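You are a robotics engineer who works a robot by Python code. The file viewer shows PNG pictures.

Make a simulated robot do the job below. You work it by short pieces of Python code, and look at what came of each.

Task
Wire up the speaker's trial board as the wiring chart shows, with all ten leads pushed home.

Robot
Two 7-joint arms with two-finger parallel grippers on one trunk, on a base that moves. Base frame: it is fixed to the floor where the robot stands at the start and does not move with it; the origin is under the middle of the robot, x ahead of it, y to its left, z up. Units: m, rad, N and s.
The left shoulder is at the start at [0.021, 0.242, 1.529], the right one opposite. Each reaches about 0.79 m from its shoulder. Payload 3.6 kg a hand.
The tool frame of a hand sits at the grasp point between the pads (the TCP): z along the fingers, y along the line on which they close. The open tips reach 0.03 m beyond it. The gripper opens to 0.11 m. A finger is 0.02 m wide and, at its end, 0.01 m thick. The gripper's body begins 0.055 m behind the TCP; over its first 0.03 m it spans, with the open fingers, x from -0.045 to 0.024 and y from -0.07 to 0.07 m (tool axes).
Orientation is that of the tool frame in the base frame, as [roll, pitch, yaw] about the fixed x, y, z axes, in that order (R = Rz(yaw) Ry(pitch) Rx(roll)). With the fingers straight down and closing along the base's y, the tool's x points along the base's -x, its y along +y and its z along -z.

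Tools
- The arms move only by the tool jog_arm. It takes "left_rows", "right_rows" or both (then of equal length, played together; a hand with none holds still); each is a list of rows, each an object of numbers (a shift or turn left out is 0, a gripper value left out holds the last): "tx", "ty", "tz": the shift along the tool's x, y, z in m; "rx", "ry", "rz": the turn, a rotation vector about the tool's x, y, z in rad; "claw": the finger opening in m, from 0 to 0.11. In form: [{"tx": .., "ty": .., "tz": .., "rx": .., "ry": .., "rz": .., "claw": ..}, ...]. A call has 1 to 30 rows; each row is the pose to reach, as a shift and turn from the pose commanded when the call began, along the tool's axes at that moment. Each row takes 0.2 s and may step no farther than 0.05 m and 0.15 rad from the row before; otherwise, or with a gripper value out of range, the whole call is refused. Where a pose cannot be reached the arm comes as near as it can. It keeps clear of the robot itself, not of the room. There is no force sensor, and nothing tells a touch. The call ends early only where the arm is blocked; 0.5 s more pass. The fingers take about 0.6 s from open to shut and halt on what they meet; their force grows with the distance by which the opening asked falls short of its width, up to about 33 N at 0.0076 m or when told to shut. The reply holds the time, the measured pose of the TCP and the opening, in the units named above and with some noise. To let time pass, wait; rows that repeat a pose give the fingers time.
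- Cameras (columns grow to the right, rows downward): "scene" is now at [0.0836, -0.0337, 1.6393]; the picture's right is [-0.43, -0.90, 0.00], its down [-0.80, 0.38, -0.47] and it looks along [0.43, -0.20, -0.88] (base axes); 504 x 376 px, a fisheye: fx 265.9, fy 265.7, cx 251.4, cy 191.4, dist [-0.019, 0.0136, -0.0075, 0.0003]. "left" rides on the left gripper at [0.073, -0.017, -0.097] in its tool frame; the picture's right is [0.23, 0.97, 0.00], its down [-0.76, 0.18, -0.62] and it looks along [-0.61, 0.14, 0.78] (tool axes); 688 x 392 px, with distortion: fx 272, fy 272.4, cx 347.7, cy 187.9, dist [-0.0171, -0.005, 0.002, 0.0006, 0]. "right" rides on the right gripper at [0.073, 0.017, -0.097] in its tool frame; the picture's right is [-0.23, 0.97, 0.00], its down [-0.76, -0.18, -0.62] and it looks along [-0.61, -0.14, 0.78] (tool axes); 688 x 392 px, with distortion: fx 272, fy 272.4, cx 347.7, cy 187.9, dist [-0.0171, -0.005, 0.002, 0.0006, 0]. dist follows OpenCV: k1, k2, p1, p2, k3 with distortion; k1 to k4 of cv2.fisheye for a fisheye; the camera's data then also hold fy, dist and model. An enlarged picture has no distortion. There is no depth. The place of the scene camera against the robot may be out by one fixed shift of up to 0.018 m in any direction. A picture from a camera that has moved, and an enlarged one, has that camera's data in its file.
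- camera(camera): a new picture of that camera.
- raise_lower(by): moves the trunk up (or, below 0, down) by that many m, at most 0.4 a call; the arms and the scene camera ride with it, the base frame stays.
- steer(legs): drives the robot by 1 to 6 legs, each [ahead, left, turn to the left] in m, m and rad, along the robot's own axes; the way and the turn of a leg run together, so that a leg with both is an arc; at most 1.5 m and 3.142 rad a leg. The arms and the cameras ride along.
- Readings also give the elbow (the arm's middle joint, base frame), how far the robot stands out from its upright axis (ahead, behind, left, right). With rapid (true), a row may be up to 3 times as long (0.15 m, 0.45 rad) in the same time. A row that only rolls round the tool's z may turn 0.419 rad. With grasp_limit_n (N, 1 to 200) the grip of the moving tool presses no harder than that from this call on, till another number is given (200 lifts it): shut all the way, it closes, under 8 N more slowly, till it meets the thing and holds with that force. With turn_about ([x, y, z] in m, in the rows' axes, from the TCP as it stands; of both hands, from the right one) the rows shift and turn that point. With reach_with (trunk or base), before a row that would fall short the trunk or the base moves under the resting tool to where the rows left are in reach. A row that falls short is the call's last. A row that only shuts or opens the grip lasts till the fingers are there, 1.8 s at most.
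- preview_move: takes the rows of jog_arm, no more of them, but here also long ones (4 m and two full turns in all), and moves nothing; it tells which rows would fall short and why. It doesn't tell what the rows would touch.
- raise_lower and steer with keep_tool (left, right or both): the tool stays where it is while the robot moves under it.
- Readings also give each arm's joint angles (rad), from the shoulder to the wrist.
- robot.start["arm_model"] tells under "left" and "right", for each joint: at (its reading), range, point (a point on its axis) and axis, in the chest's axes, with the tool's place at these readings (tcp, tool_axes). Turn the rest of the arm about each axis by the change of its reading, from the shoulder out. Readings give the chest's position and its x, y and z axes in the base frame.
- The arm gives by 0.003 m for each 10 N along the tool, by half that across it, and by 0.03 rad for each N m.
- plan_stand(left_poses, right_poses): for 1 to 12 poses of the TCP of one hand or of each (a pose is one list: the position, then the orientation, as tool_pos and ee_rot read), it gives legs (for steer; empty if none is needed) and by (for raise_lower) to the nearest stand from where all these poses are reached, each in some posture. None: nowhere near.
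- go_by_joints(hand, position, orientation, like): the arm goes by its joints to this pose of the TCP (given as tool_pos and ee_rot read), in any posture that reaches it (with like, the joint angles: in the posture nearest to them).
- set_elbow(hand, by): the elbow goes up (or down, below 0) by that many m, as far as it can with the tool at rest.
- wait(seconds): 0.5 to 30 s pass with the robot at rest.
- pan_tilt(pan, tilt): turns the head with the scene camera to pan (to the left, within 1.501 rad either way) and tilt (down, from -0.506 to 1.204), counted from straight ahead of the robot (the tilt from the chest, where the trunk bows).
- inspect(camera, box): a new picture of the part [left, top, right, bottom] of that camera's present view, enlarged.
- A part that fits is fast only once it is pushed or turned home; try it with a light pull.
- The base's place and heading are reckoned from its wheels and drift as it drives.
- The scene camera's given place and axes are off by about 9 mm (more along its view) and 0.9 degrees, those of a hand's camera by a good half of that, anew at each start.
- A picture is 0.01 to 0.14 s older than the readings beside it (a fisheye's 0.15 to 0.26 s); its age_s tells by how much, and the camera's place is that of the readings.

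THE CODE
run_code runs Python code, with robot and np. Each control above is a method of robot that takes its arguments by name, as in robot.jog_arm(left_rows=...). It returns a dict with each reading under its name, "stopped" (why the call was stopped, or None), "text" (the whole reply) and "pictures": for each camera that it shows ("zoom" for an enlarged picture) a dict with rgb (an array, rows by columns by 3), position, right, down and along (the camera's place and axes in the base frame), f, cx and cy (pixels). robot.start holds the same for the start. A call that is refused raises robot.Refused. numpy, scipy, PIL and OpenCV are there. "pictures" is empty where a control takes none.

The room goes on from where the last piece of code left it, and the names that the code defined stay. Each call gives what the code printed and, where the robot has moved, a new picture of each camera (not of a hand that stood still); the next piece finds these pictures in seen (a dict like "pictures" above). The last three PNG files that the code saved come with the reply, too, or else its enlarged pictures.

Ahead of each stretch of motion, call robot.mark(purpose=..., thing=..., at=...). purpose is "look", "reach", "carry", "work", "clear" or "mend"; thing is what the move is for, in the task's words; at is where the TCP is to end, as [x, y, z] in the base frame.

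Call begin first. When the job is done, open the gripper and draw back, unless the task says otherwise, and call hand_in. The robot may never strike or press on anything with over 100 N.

Request:
begin()

```text
The code runs in /workdir/runs/start0.
t: 0.0
left_tool_pos: [0.3864, 0.1442, 1.0885]
left_ee_rot: [3.141, 0.001, -3.141]
left_grip_width: 0.1099
left_joint angles: [0.199, -0.065, -0.246, 1.637, 0.85, -2.335, 1.115]
left_elbow: [0.1093, 0.2127, 1.2327]
right_tool_pos: [0.3848, -0.1446, 1.0368]
right_ee_rot: [-3.141, -0.001, -3.141]
right_grip_width: 0.1099
right_joint angles: [1.045, 0.487, -1.82, 1.48, -2.398, 1.258, -2.311]
right_elbow: [0.2661, -0.3639, 1.379]
trunk travel left (down, up): [-0.642, 0.121]
robot x, y, heading: [0.0005, -0.0007, 0.001]
stands out: [0.444, 0.275, 0.298, 0.435]
chest position: [0.0016, 0.0009, 1.5296]
chest axes: [[1.0, 0.0, -0.0038], [0.0, 1.0, 0.0001], [0.0038, -0.0001, 1.0]]
head pan, tilt: [-0.44, 1.08]
at 0 s; pictures: scene, right, left
```

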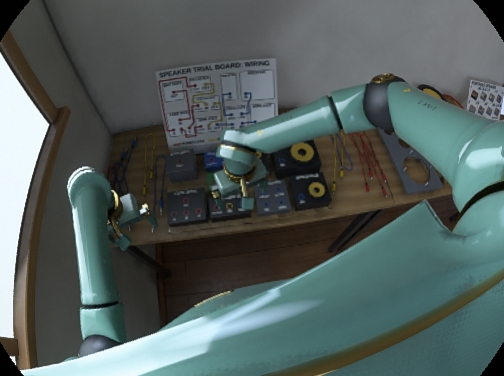

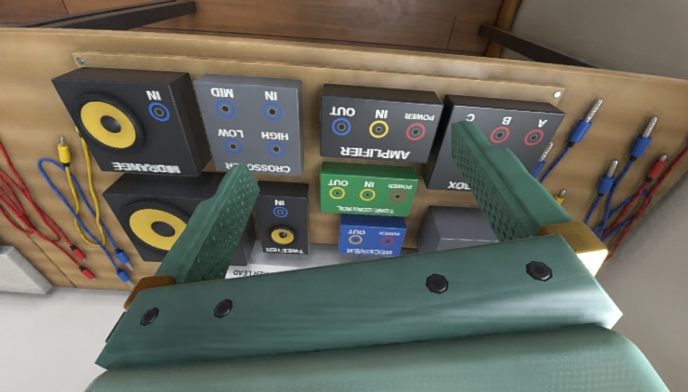

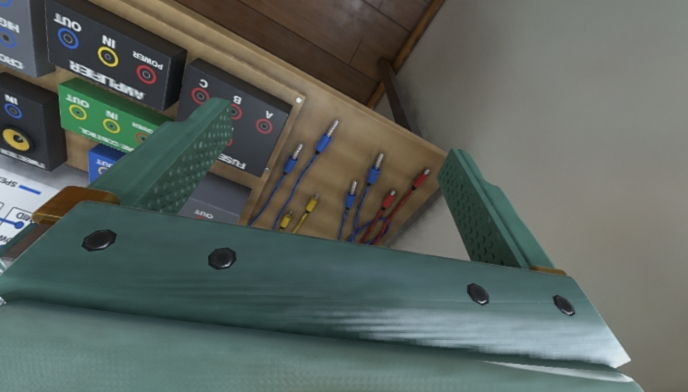

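```python
from PIL import Image
import cv2
print(robot.start.keys())
print({k:(v.keys()) for k,v in robot.start['pictures'].items()})
for k,v in robot.start['pictures'].items():
    print(k,{kk:vv for kk,vv in v.items() if kk!='rgb'})
print(robot.start['arm_model'])
r=robot.inspect(camera='scene',box=[150,50,290,155])
print(r['text'])
Image.fromarray(r['pictures']['zoom']['rgb']).save('chart.png')
print({kk:vv for kk,vv in r['pictures']['zoom'].items() if kk!='rgb'}, r['pictures']['zoom']['rgb'].shape)
```

```text
dict_keys(['stopped', 'text', 't', 'left_tool_pos', 'left_ee_rot', 'left_grip_width', 'left_joint angles', 'left_elbow', 'right_tool_pos', 'right_ee_rot', 'right_grip_width', 'right_joint angles', 'right_elbow', 'trunk travel left (down, up)', 'robot x, y, heading', 'stands out', 'chest position', 'chest axes', 'head pan, tilt', 'pictures', 'arm_model'])
{'scene': dict_keys(['position', 'right', 'down', 'along', 'f', 'cx', 'cy', 'fy', 'dist', 'model', 'age_s', 'rgb']), 'right': dict_keys(['position', 'right', 'down', 'along', 'f', 'cx', 'cy', 'fy', 'dist', 'model', 'age_s', 'rgb']), 'left': dict_keys(['position', 'right', 'down', 'along', 'f', 'cx', 'cy', 'fy', 'dist', 'model', 'age_s', 'rgb'])}
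scene {'position': array([ 0.0836, -0.0337,  1.6393]), 'right': array([-4.260e-01, -9.047e-01,  1.000e-04]), 'down': array([-0.7983,  0.3758, -0.4706]), 'along': array([ 0.4257, -0.2005, -0.8824]), 'f': 265.9, 'cx': 251.4, 'cy': 191.4, 'fy': 265.7, 'dist': array([-0.019 ,  0.0136, -0.0075,  0.0003]), 'model': 'fisheye', 'age_s': 0.219}
right {'position': array([ 0.3121, -0.1273,  1.1338]), 'right': array([ 2.284e-01,  9.736e-01, -7.000e-04]), 'down': array([ 0.7618, -0.1782,  0.6228]), 'along': array([ 0.6063, -0.1427, -0.7824]), 'f': 272.0, 'cx': 347.7, 'cy': 187.9, 'fy': 272.4, 'dist': array([-0.0171, -0.005 ,  0.002 ,  0.0006,  0.    ]), 'model': 'radial', 'age_s': 0.021}
left {'position': array([0.313 , 0.1266, 1.1863]), 'right': array([-2.273e-01,  9.738e-01, -2.000e-04]), 'down': array([0.7615, 0.1779, 0.6233]), 'along': array([ 0.6069,  0.1415, -0.782 ]), 'f': 272.0, 'cx': 347.7, 'cy': 187.9, 'fy': 272.4, 'dist': array([-0.0171, -0.005 ,  0.002 ,  0.0006,  0.    ]), 'model': 'radial', 'age_s': 0.02}
{'left': {'at': [0.19897, -0.06493, -0.24644, 1.63764, 0.84963, -2.33525, 1.11509], 'range': [[-1.15192, 2.96706], [-0.40143, 2.56563], [-2.56563, 2.56563], [0.03491, 2.51327], [-2.86234, 2.86234], [-2.86234, 2.86234], [-3.00197, 3.00197]], 'point': [[0.0195, 0.1738, 0.0002], [0.0195, 0.2418, 0.0002], [0.0379, 0.2357, -0.0913], [0.1087, 0.2144, -0.2989], [0.2022, 0.19, -0.3018], [0.3848, 0.1433, -0.2485], [0.385, 0.1433, -0.3035]], 'axis': [[0.0, -1.0, 0.0001], [0.9802, 0.0, 0.1979], [-0.1975, 0.065, 0.9781], [-0.2517, -0.9677, 0.0135], [-0.9321, 0.2386, -0.2724], [-0.7794, -0.3812, 0.4972], [-0.0038, -0.0001, 1.0]], 'slides': [False, False, False, False, False, False, False], 'tcp': [0.3855, 0.1433, -0.4385], 'tool_axes': [[-1.0, -0.0001, -0.0038], [-0.0001, 1.0, 0.0001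], [0.0038, 0.0001, -1.0]]}, 'right': {'at': [1.04493, 0.4866, -1.82055, 1.47969, -2.39896, 1.25821, -2.31151], 'range': [[-1.15192, 2.96706], [-0.40143, 2.56563], [-2.56563, 2.56563], [0.03491, 2.51327], [-2.86234, 2.86234], [-2.86234, 2.86234], [-3.00197, 3.00197]], 'point': [[0.0195, -0.1736, 0.0003], [0.0195, -0.2416, 0.0003], [0.091, -0.2854, -0.0412], [0.2658, -0.3625, -0.151], [0.3183, -0.3037, -0.2069], [0.3842, -0.145, -0.3008], [0.3844, -0.145, -0.3558]], 'axis': [[0.0, -1.0, 0.0001], [-0.5017, 0.0, -0.865], [0.7647, -0.4676, -0.4435], [0.5861, 0.2186, 0.7802], [0.3363, 0.8104, -0.4797], [-0.6373, 0.5842, -0.5025], [0.0035, -0.0002, -1.0]], 'slides': [False, False, False, False, False, False, False], 'tcp': [0.3849, -0.145, -0.4908], 'tool_axes': [[-1.0, 0.0001, -0.0035], [0.0001, 1.0, -0.0002], [0.0035, -0.0002, -1.0]]}}
3.09 times; it has an f, cx and cy of its own
{'position': array([ 0.0836, -0.0337,  1.6393]), 'right': array([-4.260e-01, -9.047e-01,  1.000e-04]), 'down': array([-0.7983,  0.3758, -0.4706]), 'along': array([ 0.4257, -0.2005, -0.8824]), 'f': 821.5, 'cx': 370.0, 'cy': 567.2, 'age_s': 0.219} (504, 504, 3)
at 0 s; pictures: chart.png
```

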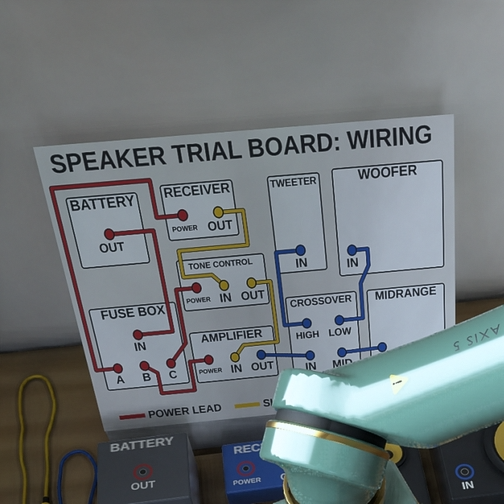

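```python
def zoom(cam,box,name=None):
    r=robot.inspect(camera=cam,box=box)
    p=r['pictures']['zoom']
    if name: Image.fromarray(p['rgb']).save(name)
    return p
z1=zoom('scene',[158,80,228,150],'z1.png')
z2=zoom('scene',[210,70,285,145],'z2.png')
z3=zoom('scene',[95,125,215,245],'z3.png')
```

```text
at 0 s; pictures: z1.png, z2.png, z3.png
```

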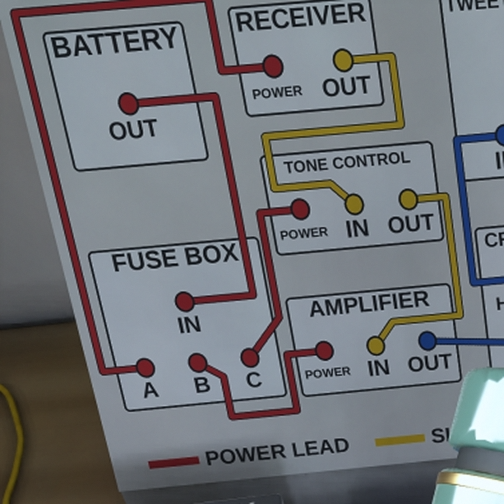

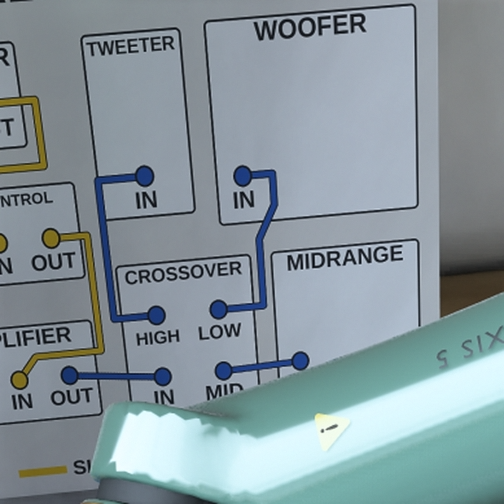

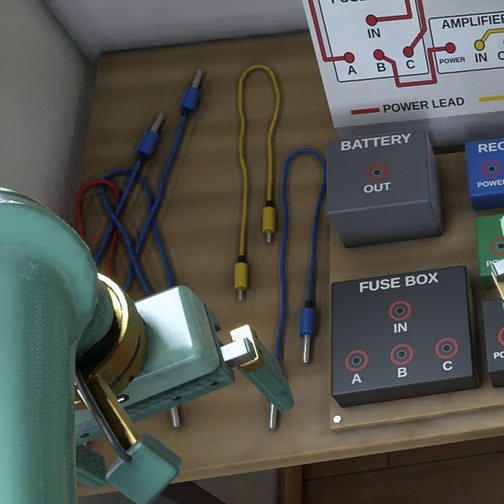

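```python
z1=zoom('scene',[310,115,410,215],'z1.png')
z2=zoom('left',[230,80,460,260],'z2.png')
z3=zoom('right',[0,100,180,300],'z3.png')
```

```text
at 0 s; pictures: z1.png, z2.png, z3.png
```

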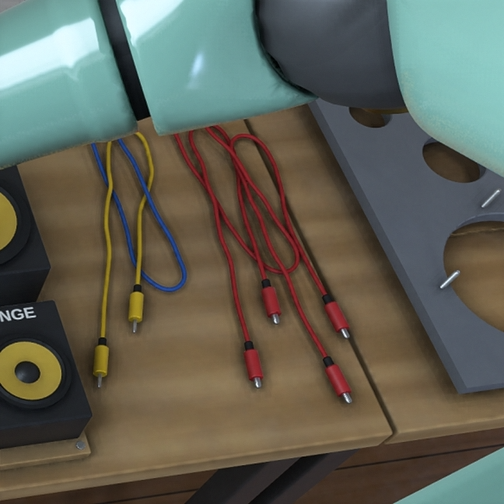

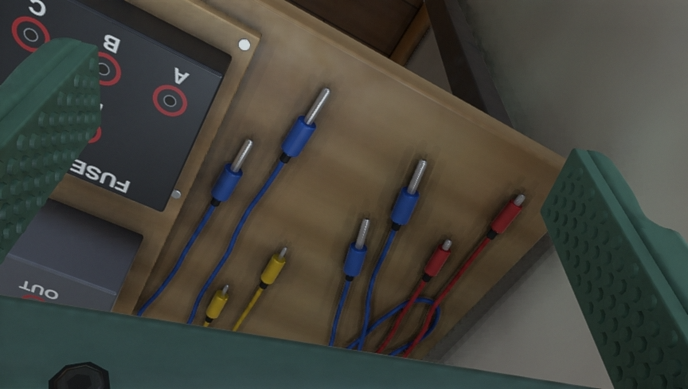

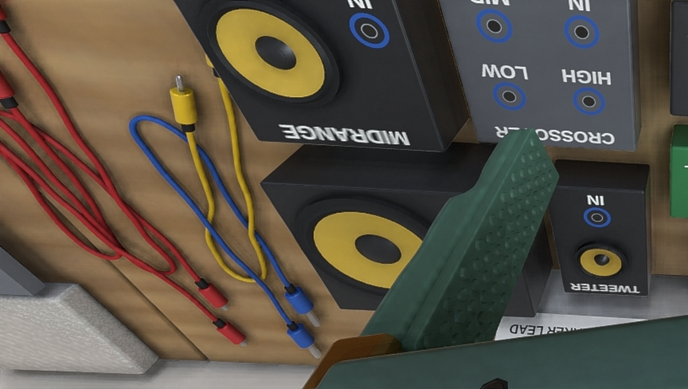

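```python
import time, pickle
from scipy.spatial.transform import Rotation as Rot
from scipy.optimize import least_squares
np.set_printoptions(precision=4,suppress=True,linewidth=160)
def camR(p):
    M=np.array([p['right'],p['down'],p['along']]).T
    U,_,Vt=np.linalg.svd(M); return U@Vt
def ray_c(p,u,v):
    if 'dist' in p:
        K=np.array([[p['f'],0,p['cx']],[0,p['fy'],p['cy']],[0,0,1]])
        pt=np.array([[[u,v]]],float)
        if p['model']=='fisheye': q=cv2.fisheye.undistortPoints(pt,K,np.array(p['dist']))[0,0]
        else: q=cv2.undistortPoints(pt,K,np.array(p['dist']))[0,0]
    else: q=[(u-p['cx'])/p['f'],(v-p['cy'])/p['f']]
    d=np.array([q[0],q[1],1.]); return d/np.linalg.norm(d)
def ray(p,u,v): return camR(p)@ray_c(p,u,v)
def proj(p,X):
    X=np.atleast_2d(X); c=(X-p['position'])@camR(p)
    x=c[:,0]/c[:,2]; y=c[:,1]/c[:,2]
    if 'dist' in p:
        k=p['dist']
        if p['model']=='fisheye':
            r=np.hypot(c[:,0],c[:,1])+1e-12; th=np.arctan2(r,c[:,2]); td=th*(1+k[0]*th**2+k[1]*th**4+k[2]*th**6+k[3]*th**8)
            x=c[:,0]/r*td; y=c[:,1]/r*td
        else:
            r2=x*x+y*y; g=1+k[0]*r2+k[1]*r2**2+k[4]*r2**3
            x,y=x*g+2*k[2]*x*y+k[3]*(r2+2*x*x), y*g+k[2]*(r2+2*y*y)+2*k[3]*x*y
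        return np.c_[p['f']*x+p['cx'],p['fy']*y+p['cy']]
    return np.c_[p['f']*x+p['cx'],p['f']*y+p['cy']]
def onz(p,u,v,z):
    d=ray(p,u,v); return p['position']+d*(z-p['position'][2])/d[2]
def tri(obs):
    A=np.zeros((3,3));b=np.zeros(3)
    for p,u,v in obs:
        d=ray(p,u,v);M=np.eye(3)-np.outer(d,d);A+=M;b+=M@p['position']
    X=np.linalg.solve(A,b)
    return X,[float(np.linalg.norm(np.cross(X-p['position'],ray(p,u,v)))) for p,u,v in obs]
S0=robot.start['pictures']
for nm,a,b in [('A',(535,137),(264,126)),('B',(500,135),(236,111)),('ampP',(416,131),(146,74)),('ampI',(379,129),(108,56)),('ampO',(341,127),(68,38)),('toneI',(367,195),(112,126)),('toneO',(337,193),(78,112)),('tw',(280,212),(13,110)),('screw',(557,95),(299,100))]:
    print(nm,tri([(S0['right'],*a),(S0['left'],*b)]))
t=time.time()
a=zoom('right',[290,80,450,171],'z1.png');print(time.time()-t,a['rgb'].shape,{k:v for k,v in a.items() if k!='rgb'})
b=zoom('right',[0,0,688,392],'z2.png');print(b['rgb'].shape,{k:v for k,v in b.items() if k!='rgb'})
c=zoom('scene',[160,140,340,230],'z3.png');print(c['rgb'].shape,{k:v for k,v in c.items() if k!='rgb'})
```

```text
A (array([0.5029, 0.0521, 0.8479]), [0.005035406835337118, 0.005035406835337129])
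B (array([0.4926, 0.0135, 0.8438]), [0.006054265793179415, 0.006054265793179333])
ampP (array([ 0.4593, -0.0849,  0.8585]), [0.0042291609961661565, 0.004229160996166325])
ampI (array([ 0.4473, -0.1243,  0.8586]), [0.00448367271720955, 0.004483672717209643])
ampO (array([ 0.4359, -0.1644,  0.8584]), [0.004279338824708095, 0.004279338824708138])
toneI (array([ 0.5491, -0.1559,  0.8454]), [0.00372739981356268, 0.0037273998135625343])
toneO (array([ 0.5353, -0.1948,  0.847 ]), [0.003440293493261745, 0.0034402934932615094])
tw (array([ 0.5478, -0.2815,  0.851 ]), [0.0031872802533789465, 0.003187280253378943])
screw (array([0.4723, 0.0908, 0.8119]), [0.006352898130391774, 0.0063528981303917435])
1.6313202381134033 (389, 688, 3) {'position': array([ 0.3121, -0.1273,  1.1338]), 'right': array([ 0.2284,  0.9736, -0.0007]), 'down': array([ 0.7618, -0.1782,  0.6228]), 'along': array([ 0.6063, -0.1427, -0.7824]), 'f': 1151.8, 'cx': 249.0, 'cy': 460.0, 'age_s': 0.021}
(389, 688, 3) {'position': array([ 0.3121, -0.1273,  1.1338]), 'right': array([ 0.2284,  0.9736, -0.0007]), 'down': array([ 0.7618, -0.1782,  0.6228]), 'along': array([ 0.6063, -0.1427, -0.7824]), 'f': 249.3, 'cx': 349.6, 'cy': 187.9, 'age_s': 0.021}
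(504, 504, 3) {'position': array([ 0.0836, -0.0337,  1.6393]), 'right': array([-0.426 , -0.9047,  0.0001]), 'down': array([-0.7983,  0.3758, -0.4706]), 'along': array([ 0.4257, -0.2005, -0.8824]), 'f': 704.6, 'cx': 256.2, 'cy': 270.0, 'age_s': 0.219}
at 0 s; pictures: z1.png, z2.png, z3.png
```

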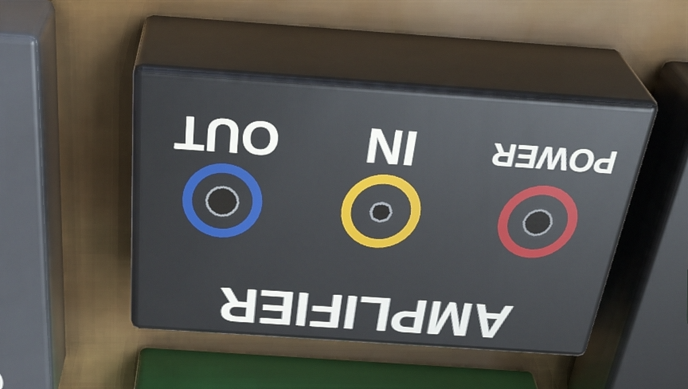

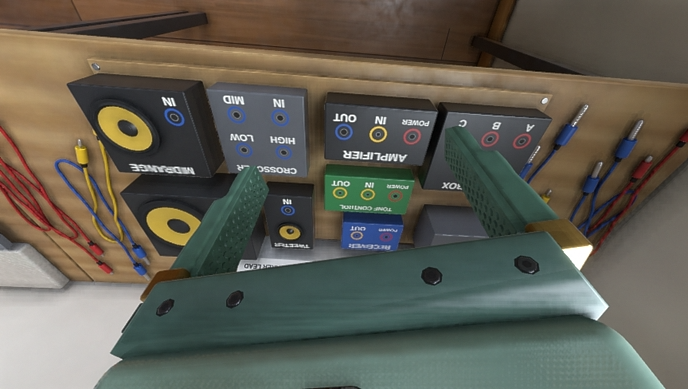

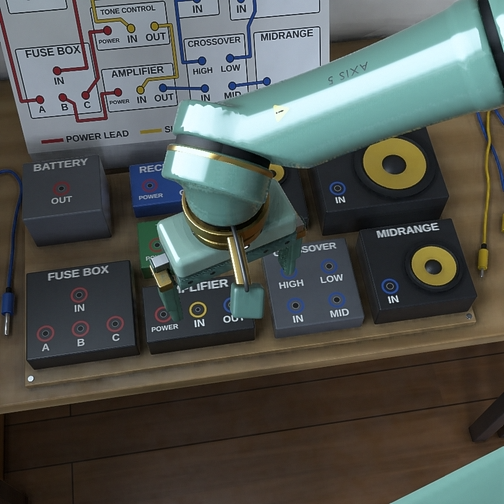

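```python
def tiles(cam,box,w,h):
    out=[]
    nx=int(np.ceil((box[2]-box[0])/(w*0.92)));ny=int(np.ceil((box[3]-box[1])/(h*0.92)))
    for x in np.linspace(box[0],box[2]-w,nx):
        for y in np.linspace(box[1],box[3]-h,ny):
            out.append(zoom(cam,[int(x),int(y),int(x+w),int(y+h)]))
    return out
def mosaic(ts):
    # one pinhole picture from tiles sharing axes
    f=np.median([t['f'] for t in ts])
    xs=[];ys=[]
    for t in ts:
        H,W=t['rgb'].shape[:2]
        xs+=[-t['cx']/t['f']*f,(W-t['cx'])/t['f']*f]; ys+=[-t['cy']/t['f']*f,(H-t['cy'])/t['f']*f]
    cx=-np.floor(min(xs));cy=-np.floor(min(ys));W=int(max(xs)+cx);H=int(max(ys)+cy)
    img=np.zeros((H,W,3),np.uint8)
    for t in ts:
        s=f/t['f'];M=np.array([[s,0,cx-s*t['cx']],[0,s,cy-s*t['cy']]])
        w=cv2.warpAffine(t['rgb'],M,(W,H),flags=cv2.INTER_CUBIC,borderMode=cv2.BORDER_REPLICATE)
        m=cv2.warpAffine(np.full(t['rgb'].shape[:2],255,np.uint8),M,(W,H))>250
        img[m]=w[m]
    p={k:ts[0][k] for k in('position','right','down','along')};p.update(f=f,cx=cx,cy=cy,rgb=img);return p
t=time.time()
Ms=mosaic(tiles('scene',[100,50,450,250],90,90))
Mr=mosaic(tiles('right',[0,30,688,300],160,91))
Ml=mosaic(tiles('left',[0,0,470,270],160,91))
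print(time.time()-t,[m['rgb'].shape for m in(Ms,Mr,Ml)])
Image.fromarray(Ms['rgb']).save('Ms.png');Image.fromarray(Mr['rgb']).save('Mr.png');Image.fromarray(Ml['rgb']).save('Ml.png')
```

```text
71.70209670066833 [(1365, 2170, 3), (1202, 3042, 3), (1214, 2093, 3)]
at 0 s; pictures: none, as the robot has not moved
```

View /workdir/runs/start0/Ms.png

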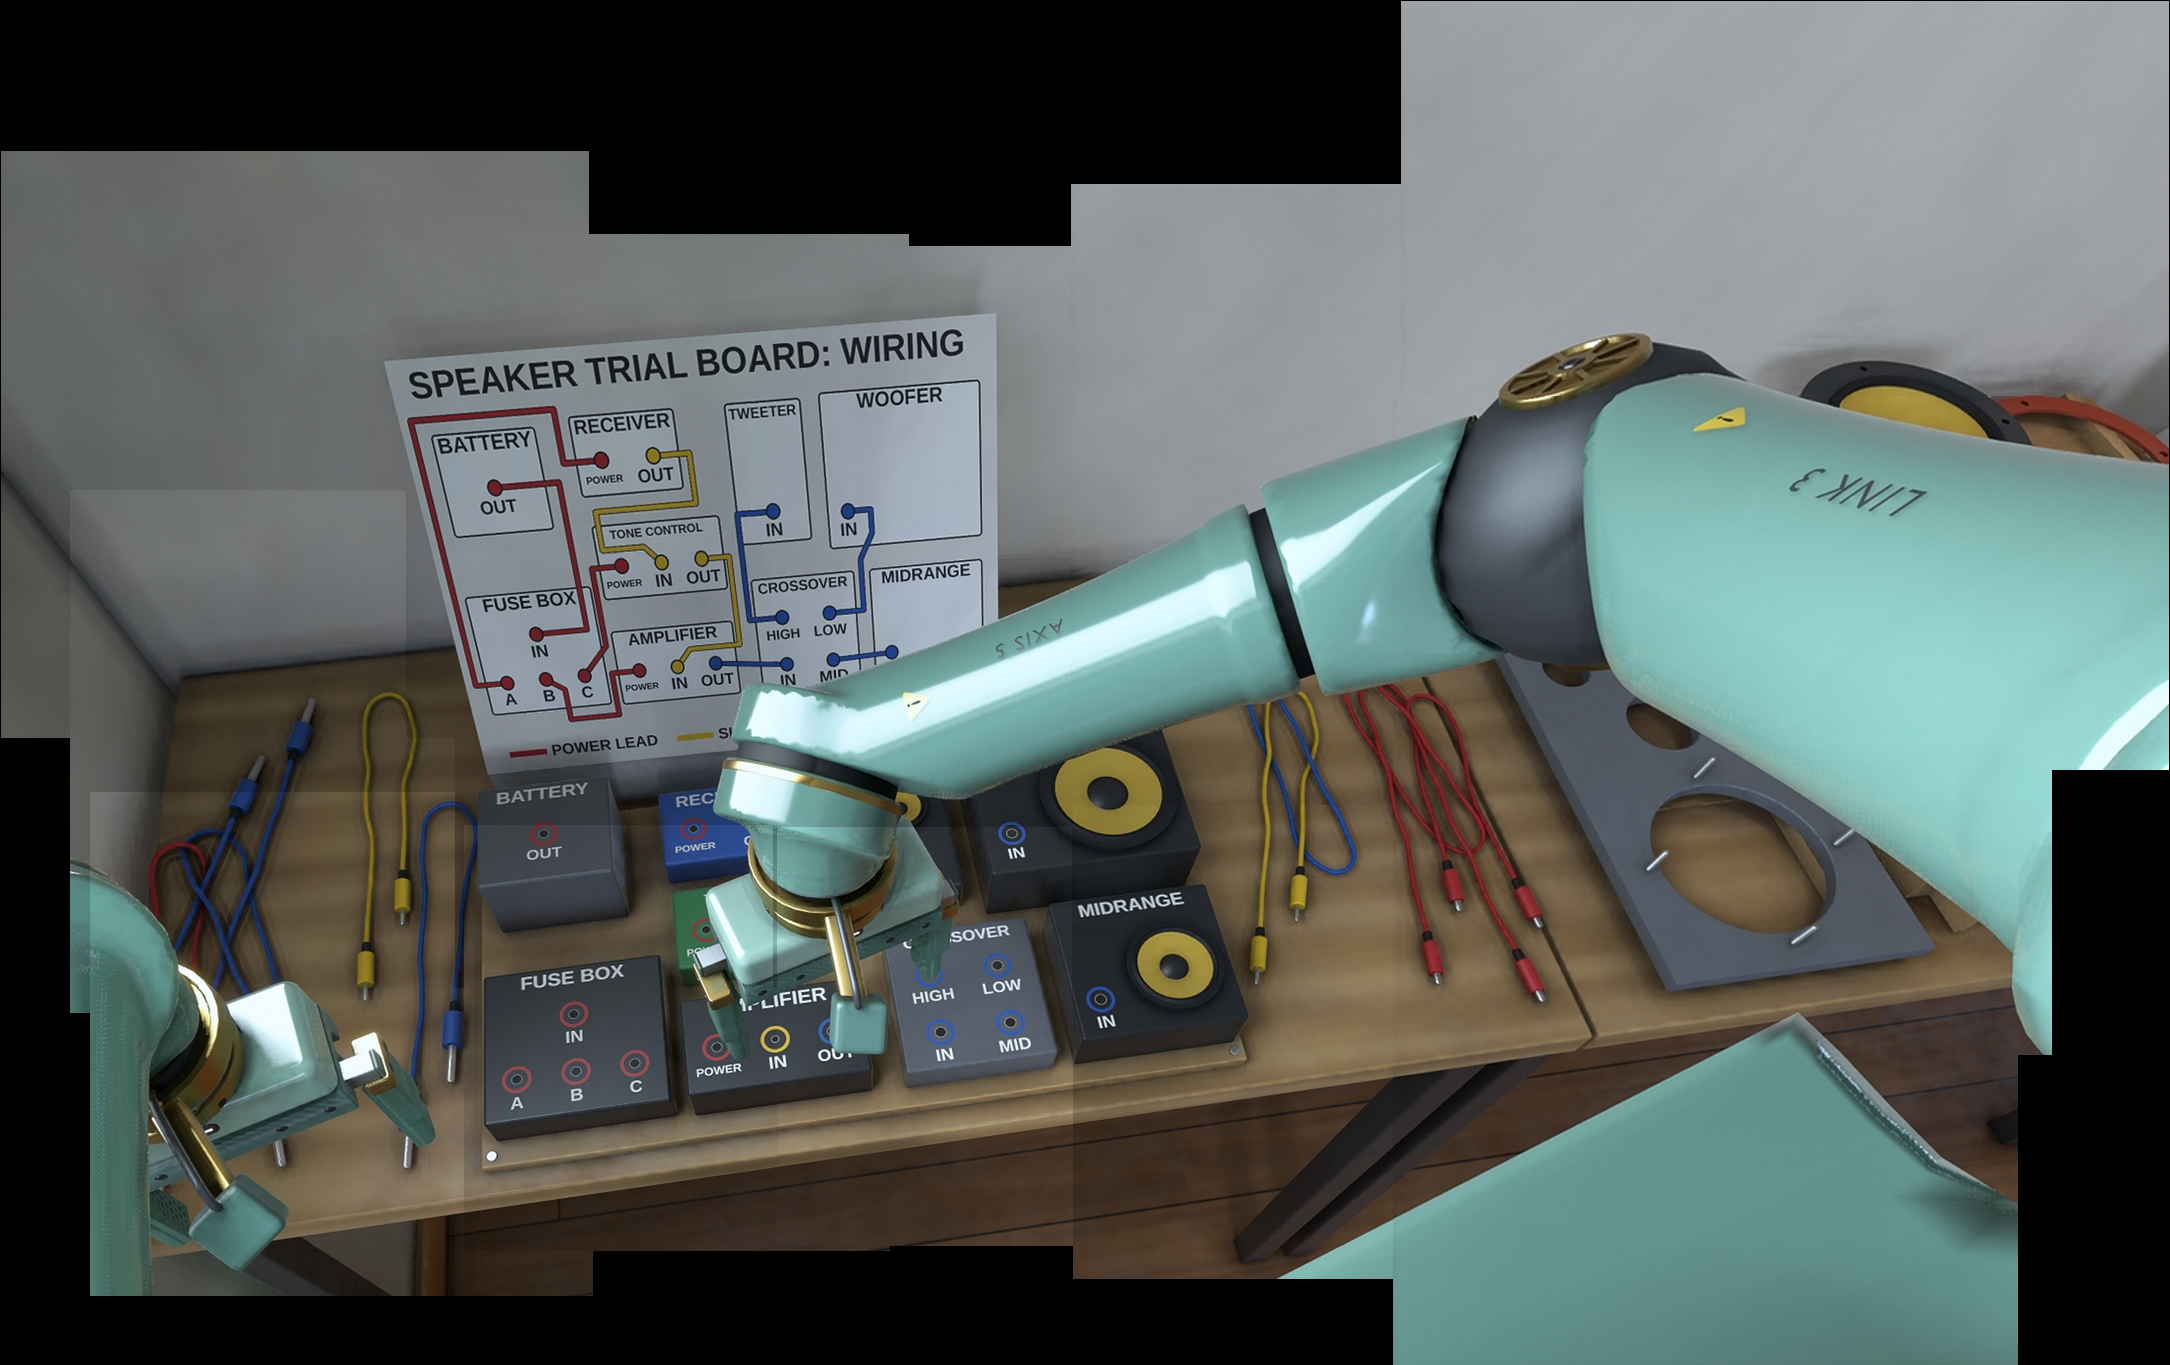

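View /workdir/runs/start0/Mr.png

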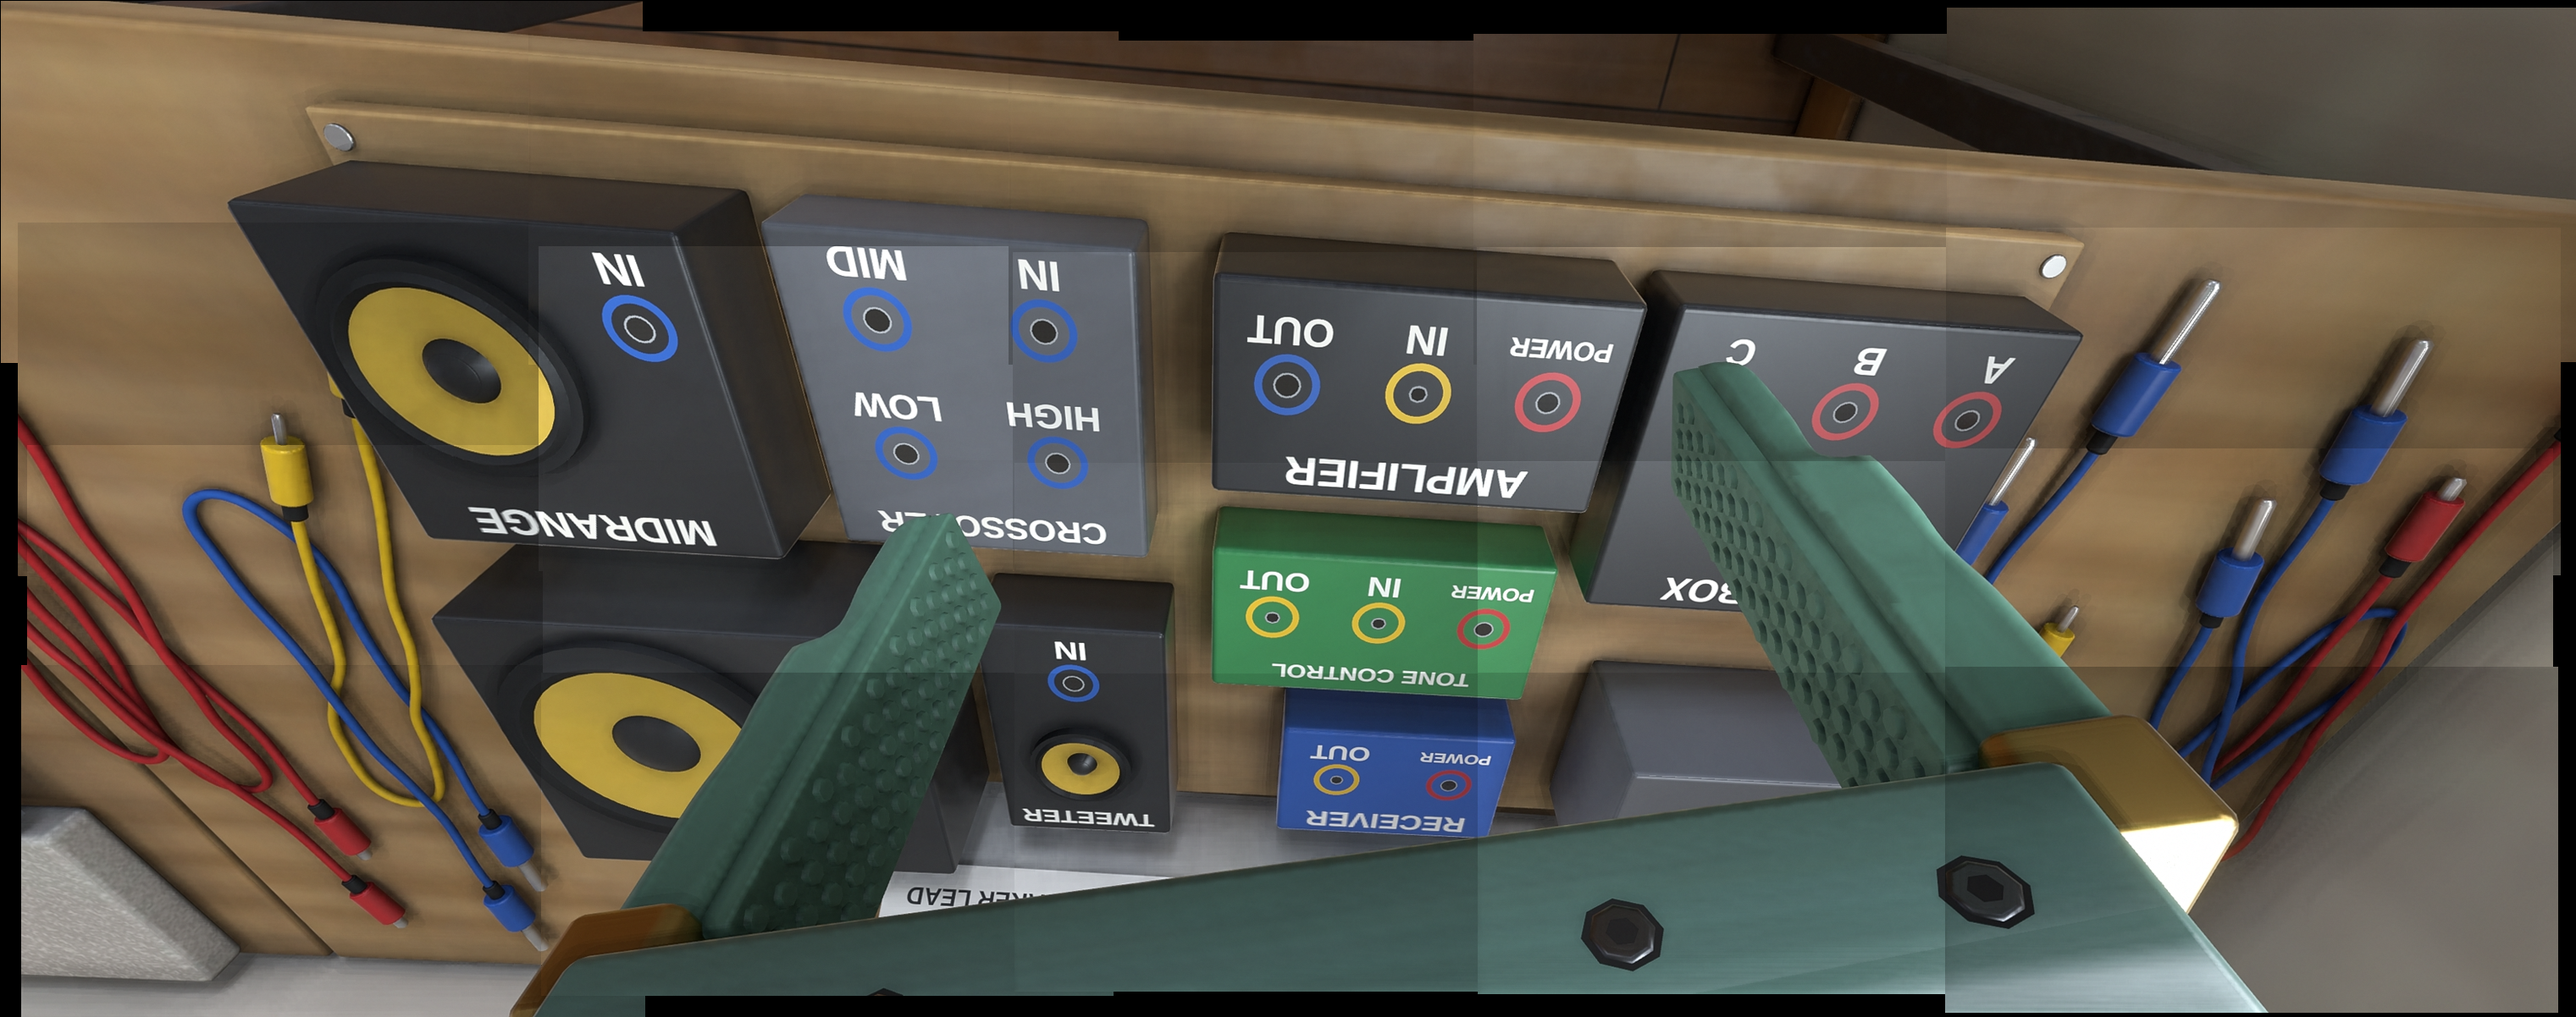

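View /workdir/runs/start0/Ml.png

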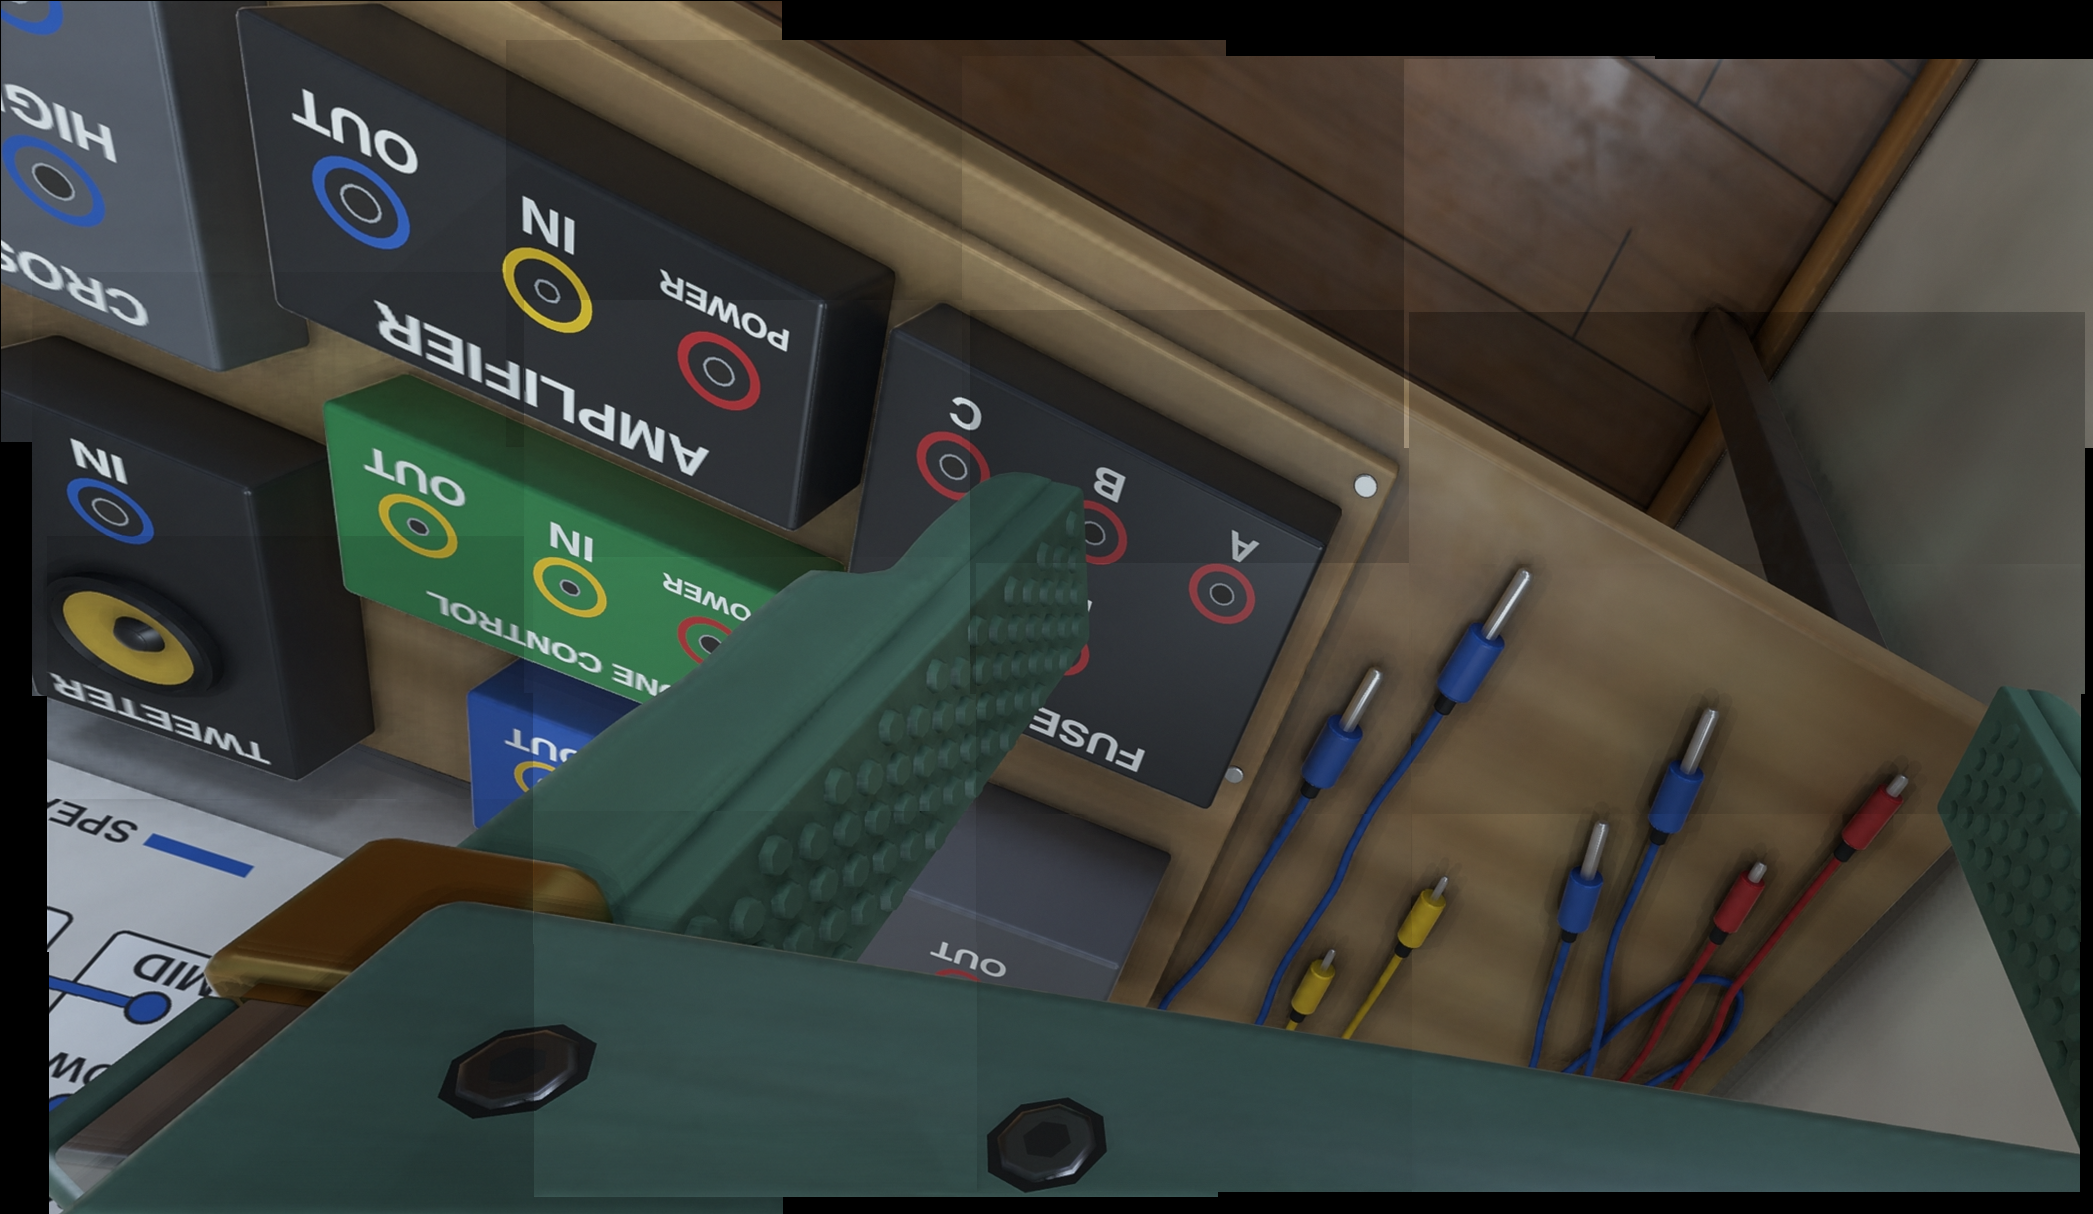

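```python
k=3042/2576
pr={'A':(1967,420),'B':(1845,412),'ampP':(1547,402),'ampI':(1418,394),'ampO':(1287,385),'xI':(1044,331),'xM':(877,319),'xH':(1057,463),'xL':(906,454),'mid':(639,328),'toneP':(1483,629),'toneI':(1378,623),'toneO':(1272,618),'recP':(1448,786),'recO':(1336,780),'tw':(1073,684),'s1':(2054,266),'s2':(339,137),
 'b1t':(2214,284),'b2t':(2031,440),'b3t':(2423,342),'b4t':(2266,502),'y1t':(2076,608),'y3t':(277,415),'r2t':(2457,481)}
pr={n:(u*k,v*k) for n,(u,v) in pr.items()}
pl={'A':(1221,594),'B':(1094,533),'C':(953,466),'ampP':(718,371),'ampI':(547,290),'ampO':(360,202),'xH':(53,181),'toneI':(569,587),'toneO':(418,526),'toneP':(711,643),'tw':(110,511),'s1':(1365,486),
 'b1t':(1526,570),'b2t':(1378,670),'b3t':(1713,709),'b4t':(1602,823),'y1t':(1445,877),'y2t':(1331,951),'r2t':(1761,864)}
ps={'A':(516,1079),'B':(575,1071),'C':(634,1063),'fI':(573,1014),'bat':(543,833),'ampP':(716,1047),'ampI':(775,1039),'xI':(940,1032),'xM':(1010,1022),'xL':(997,965),'mid':(1100,999),'toneP':(706,930),'recP':(693,829),'woo':(1011,833),'s1':(491,1156),'s2':(1234,1050),
 'b1t':(407,1167),'b2t':(451,1081),'b3t':(282,1166),'y1t':(365,999),'y2t':(402,923),'y3t':(1297,920)}
cams0=[Ms,Mr,Ml];obs0=[ps,pr,pl]
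names=[n for n in set(ps)|set(pr)|set(pl) if sum(n in o for o in obs0)>=2];names.sort()
def adj(p,d):
    q=dict(p);R=camR(p)@Rot.from_rotvec(d[3:6]).as_matrix()
    q['position']=p['position']+camR(p)@d[:3];q['right'],q['down'],q['along']=R.T;return q
X0=np.array([tri([(c,*o[n]) for c,o in zip(cams0,obs0) if n in o])[0] for n in names])
groups=[['A','B','C'],['ampP','ampI','ampO'],['xI','xM','xH','xL'],['toneP','toneI','toneO'],['s1','s2'],['b1t','b2t','b3t','b4t','y1t','y2t','y3t','r2t']]
def res(x):
    r=[];X=x[18:].reshape(-1,3)
    for i,(c,o) in enumerate(zip(cams0,obs0)):
        d=x[6*i:6*i+6];q=adj(c,d)
        for j,n in enumerate(names):
            if n in o: r+=list((proj(q,X[j])[0]-o[n])/(3 if n.endswith('t') else 1.))
        s=(0.006,0.009) if i==0 else (0.003,0.005)
        r+=list(d[:3]/s[0])+list(d[3:]/s[1])
    for g in groups:
        z=np.array([X[names.index(n),2] for n in g]);r+=list((z-z.mean())/(0.001 if g[0]=='b1t' else 0.0002))
    return np.array(r)
sol=least_squares(res,np.r_[np.zeros(18),X0.ravel()])
print(sol.x[:18].reshape(3,6),np.sqrt(np.mean(sol.fun**2)))
P0=dict(zip(names,sol.x[18:].reshape(-1,3)))
for n in names: print(n,P0[n])
Cs,Cr,Cl=[adj(c,sol.x[6*i:6*i+6]) for i,c in enumerate(cams0)]
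d=P0['s1']-P0['s2'];print(np.degrees(np.arctan2(d[1],d[0]))-90,np.linalg.norm(d))
```

```text
[[ 0.0006 -0.0014  0.0035  0.004  -0.0014  0.005 ]
 [-0.0024 -0.0029 -0.0036  0.0025  0.0049 -0.0077]
 [ 0.0007  0.0033  0.0032 -0.0026 -0.0042  0.003 ]] 0.3637583992322641
A [0.5034 0.0535 0.8461]
B [0.4914 0.0134 0.846 ]
C [ 0.4788 -0.0274  0.846 ]
ampI [ 0.4492 -0.1253  0.8543]
ampO [ 0.437  -0.1655  0.8543]
ampP [ 0.4613 -0.0851  0.8543]
b1t [0.4923 0.1516 0.8059]
b2t [0.5447 0.1043 0.8058]
b3t [0.533  0.234  0.8054]
b4t [0.5971 0.2053 0.8054]
mid [ 0.3744 -0.3526  0.8577]
r2t [0.6036 0.2773 0.8049]
recP [ 0.6557 -0.1413  0.8415]
s1 [0.4709 0.0919 0.8125]
s2 [ 0.3101 -0.4404  0.8125]
toneI [ 0.5498 -0.1556  0.8438]
toneO [ 0.5379 -0.196   0.8437]
toneP [ 0.5617 -0.1152  0.8438]
tw [ 0.552  -0.2848  0.8466]
xH [ 0.4538 -0.253   0.8426]
xI [ 0.4073 -0.2387  0.8426]
xL [ 0.4388 -0.3032  0.8426]
xM [ 0.392  -0.289   0.8426]
y1t [0.641  0.1449 0.8054]
y2t [0.6974 0.1004 0.8055]
y3t [ 0.3872 -0.5531  0.8054]
-16.801162311895197 0.5560968503466192
at 0 s; pictures: none, as the robot has not moved
```

```python
TH=np.radians(-16.8)
RT=Rot.from_euler('z',TH).as_matrix()   # table axes in base
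def T2B(p): return np.asarray(p,float)@RT.T
def B2T(p): return np.asarray(p,float)@RT
def ortho(p,z,ur,vr,s=2000):
    us=np.arange(ur[1],ur[0],-1/s);vs=np.arange(vr[1],vr[0],-1/s)
    V,U=np.meshgrid(vs,us);X=T2B(np.c_[U.ravel(),V.ravel(),np.full(U.size,z)])
    uv=proj(p,X);bad=((X-p['position'])@camR(p)[:,2])<=0.01;uv[bad]=-10
    uv=uv.reshape(U.shape+(2,)).astype(np.float32)
    return cv2.remap(p['rgb'],uv[...,0],uv[...,1],cv2.INTER_LINEAR)
def grid(img,ur,vr,s=2000,step=0.05):
    img=img.copy()
    for u in np.arange(np.ceil(ur[0]/step)*step,ur[1],step):
        y=int(round((ur[1]-u)*s));cv2.line(img,(0,y),(12,y),(255,255,255),1);cv2.putText(img,'%.2f'%u,(14,y+4),0,0.45,(255,255,255),1)
        for v in np.arange(np.ceil(vr[0]/step)*step,vr[1],step):
            x=int(round((vr[1]-v)*s));cv2.drawMarker(img,(x,y),(0,255,0),cv2.MARKER_CROSS,5,1)
    for v in np.arange(np.ceil(vr[0]/step)*step,vr[1],step):
        x=int(round((vr[1]-v)*s));cv2.putText(img,'%.2f'%v,(x-16,14),0,0.45,(255,255,255),1)
    return img
ur=(0.34,0.92);vr=(-0.8,0.6)
o=ortho(Cs,0.803,ur,vr,1400);o[(o.sum(2)==0)]=0
Image.fromarray(grid(o,ur,vr,1400)).save('o.png')
for n in names: print(n,B2T(P0[n]))
print('robot',B2T([0,0,0]))
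```

```text
A [0.4665 0.1967 0.8461]
B [0.4665 0.1548 0.846 ]
C [0.4663 0.1122 0.846 ]
ampI [0.4663 0.0099 0.8543]
ampO [ 0.4662 -0.0321  0.8543]
ampP [0.4662 0.0519 0.8543]
b1t [0.4275 0.2874 0.8059]
b2t [0.4913 0.2573 0.8058]
b3t [0.4426 0.378  0.8054]
b4t [0.5122 0.3691 0.8054]
mid [ 0.4603 -0.2293  0.8577]
r2t [0.4977 0.44   0.8049]
recP [0.6686 0.0543 0.8415]
s1 [0.4242 0.2241 0.8125]
s2 [ 0.4242 -0.332   0.8125]
toneI [0.5713 0.0099 0.8438]
toneO [ 0.5716 -0.0321  0.8437]
toneP [0.5711 0.052  0.8438]
tw [ 0.6108 -0.1131  0.8466]
xH [ 0.5076 -0.1111  0.8426]
xI [ 0.4589 -0.1108  0.8426]
xL [ 0.5077 -0.1634  0.8426]
xM [ 0.4588 -0.1633  0.8426]
y1t [0.5718 0.324  0.8054]
y2t [0.6386 0.2977 0.8055]
y3t [ 0.5306 -0.4176  0.8054]
robot [0. 0. 0.]
at 0 s; pictures: o.png
```

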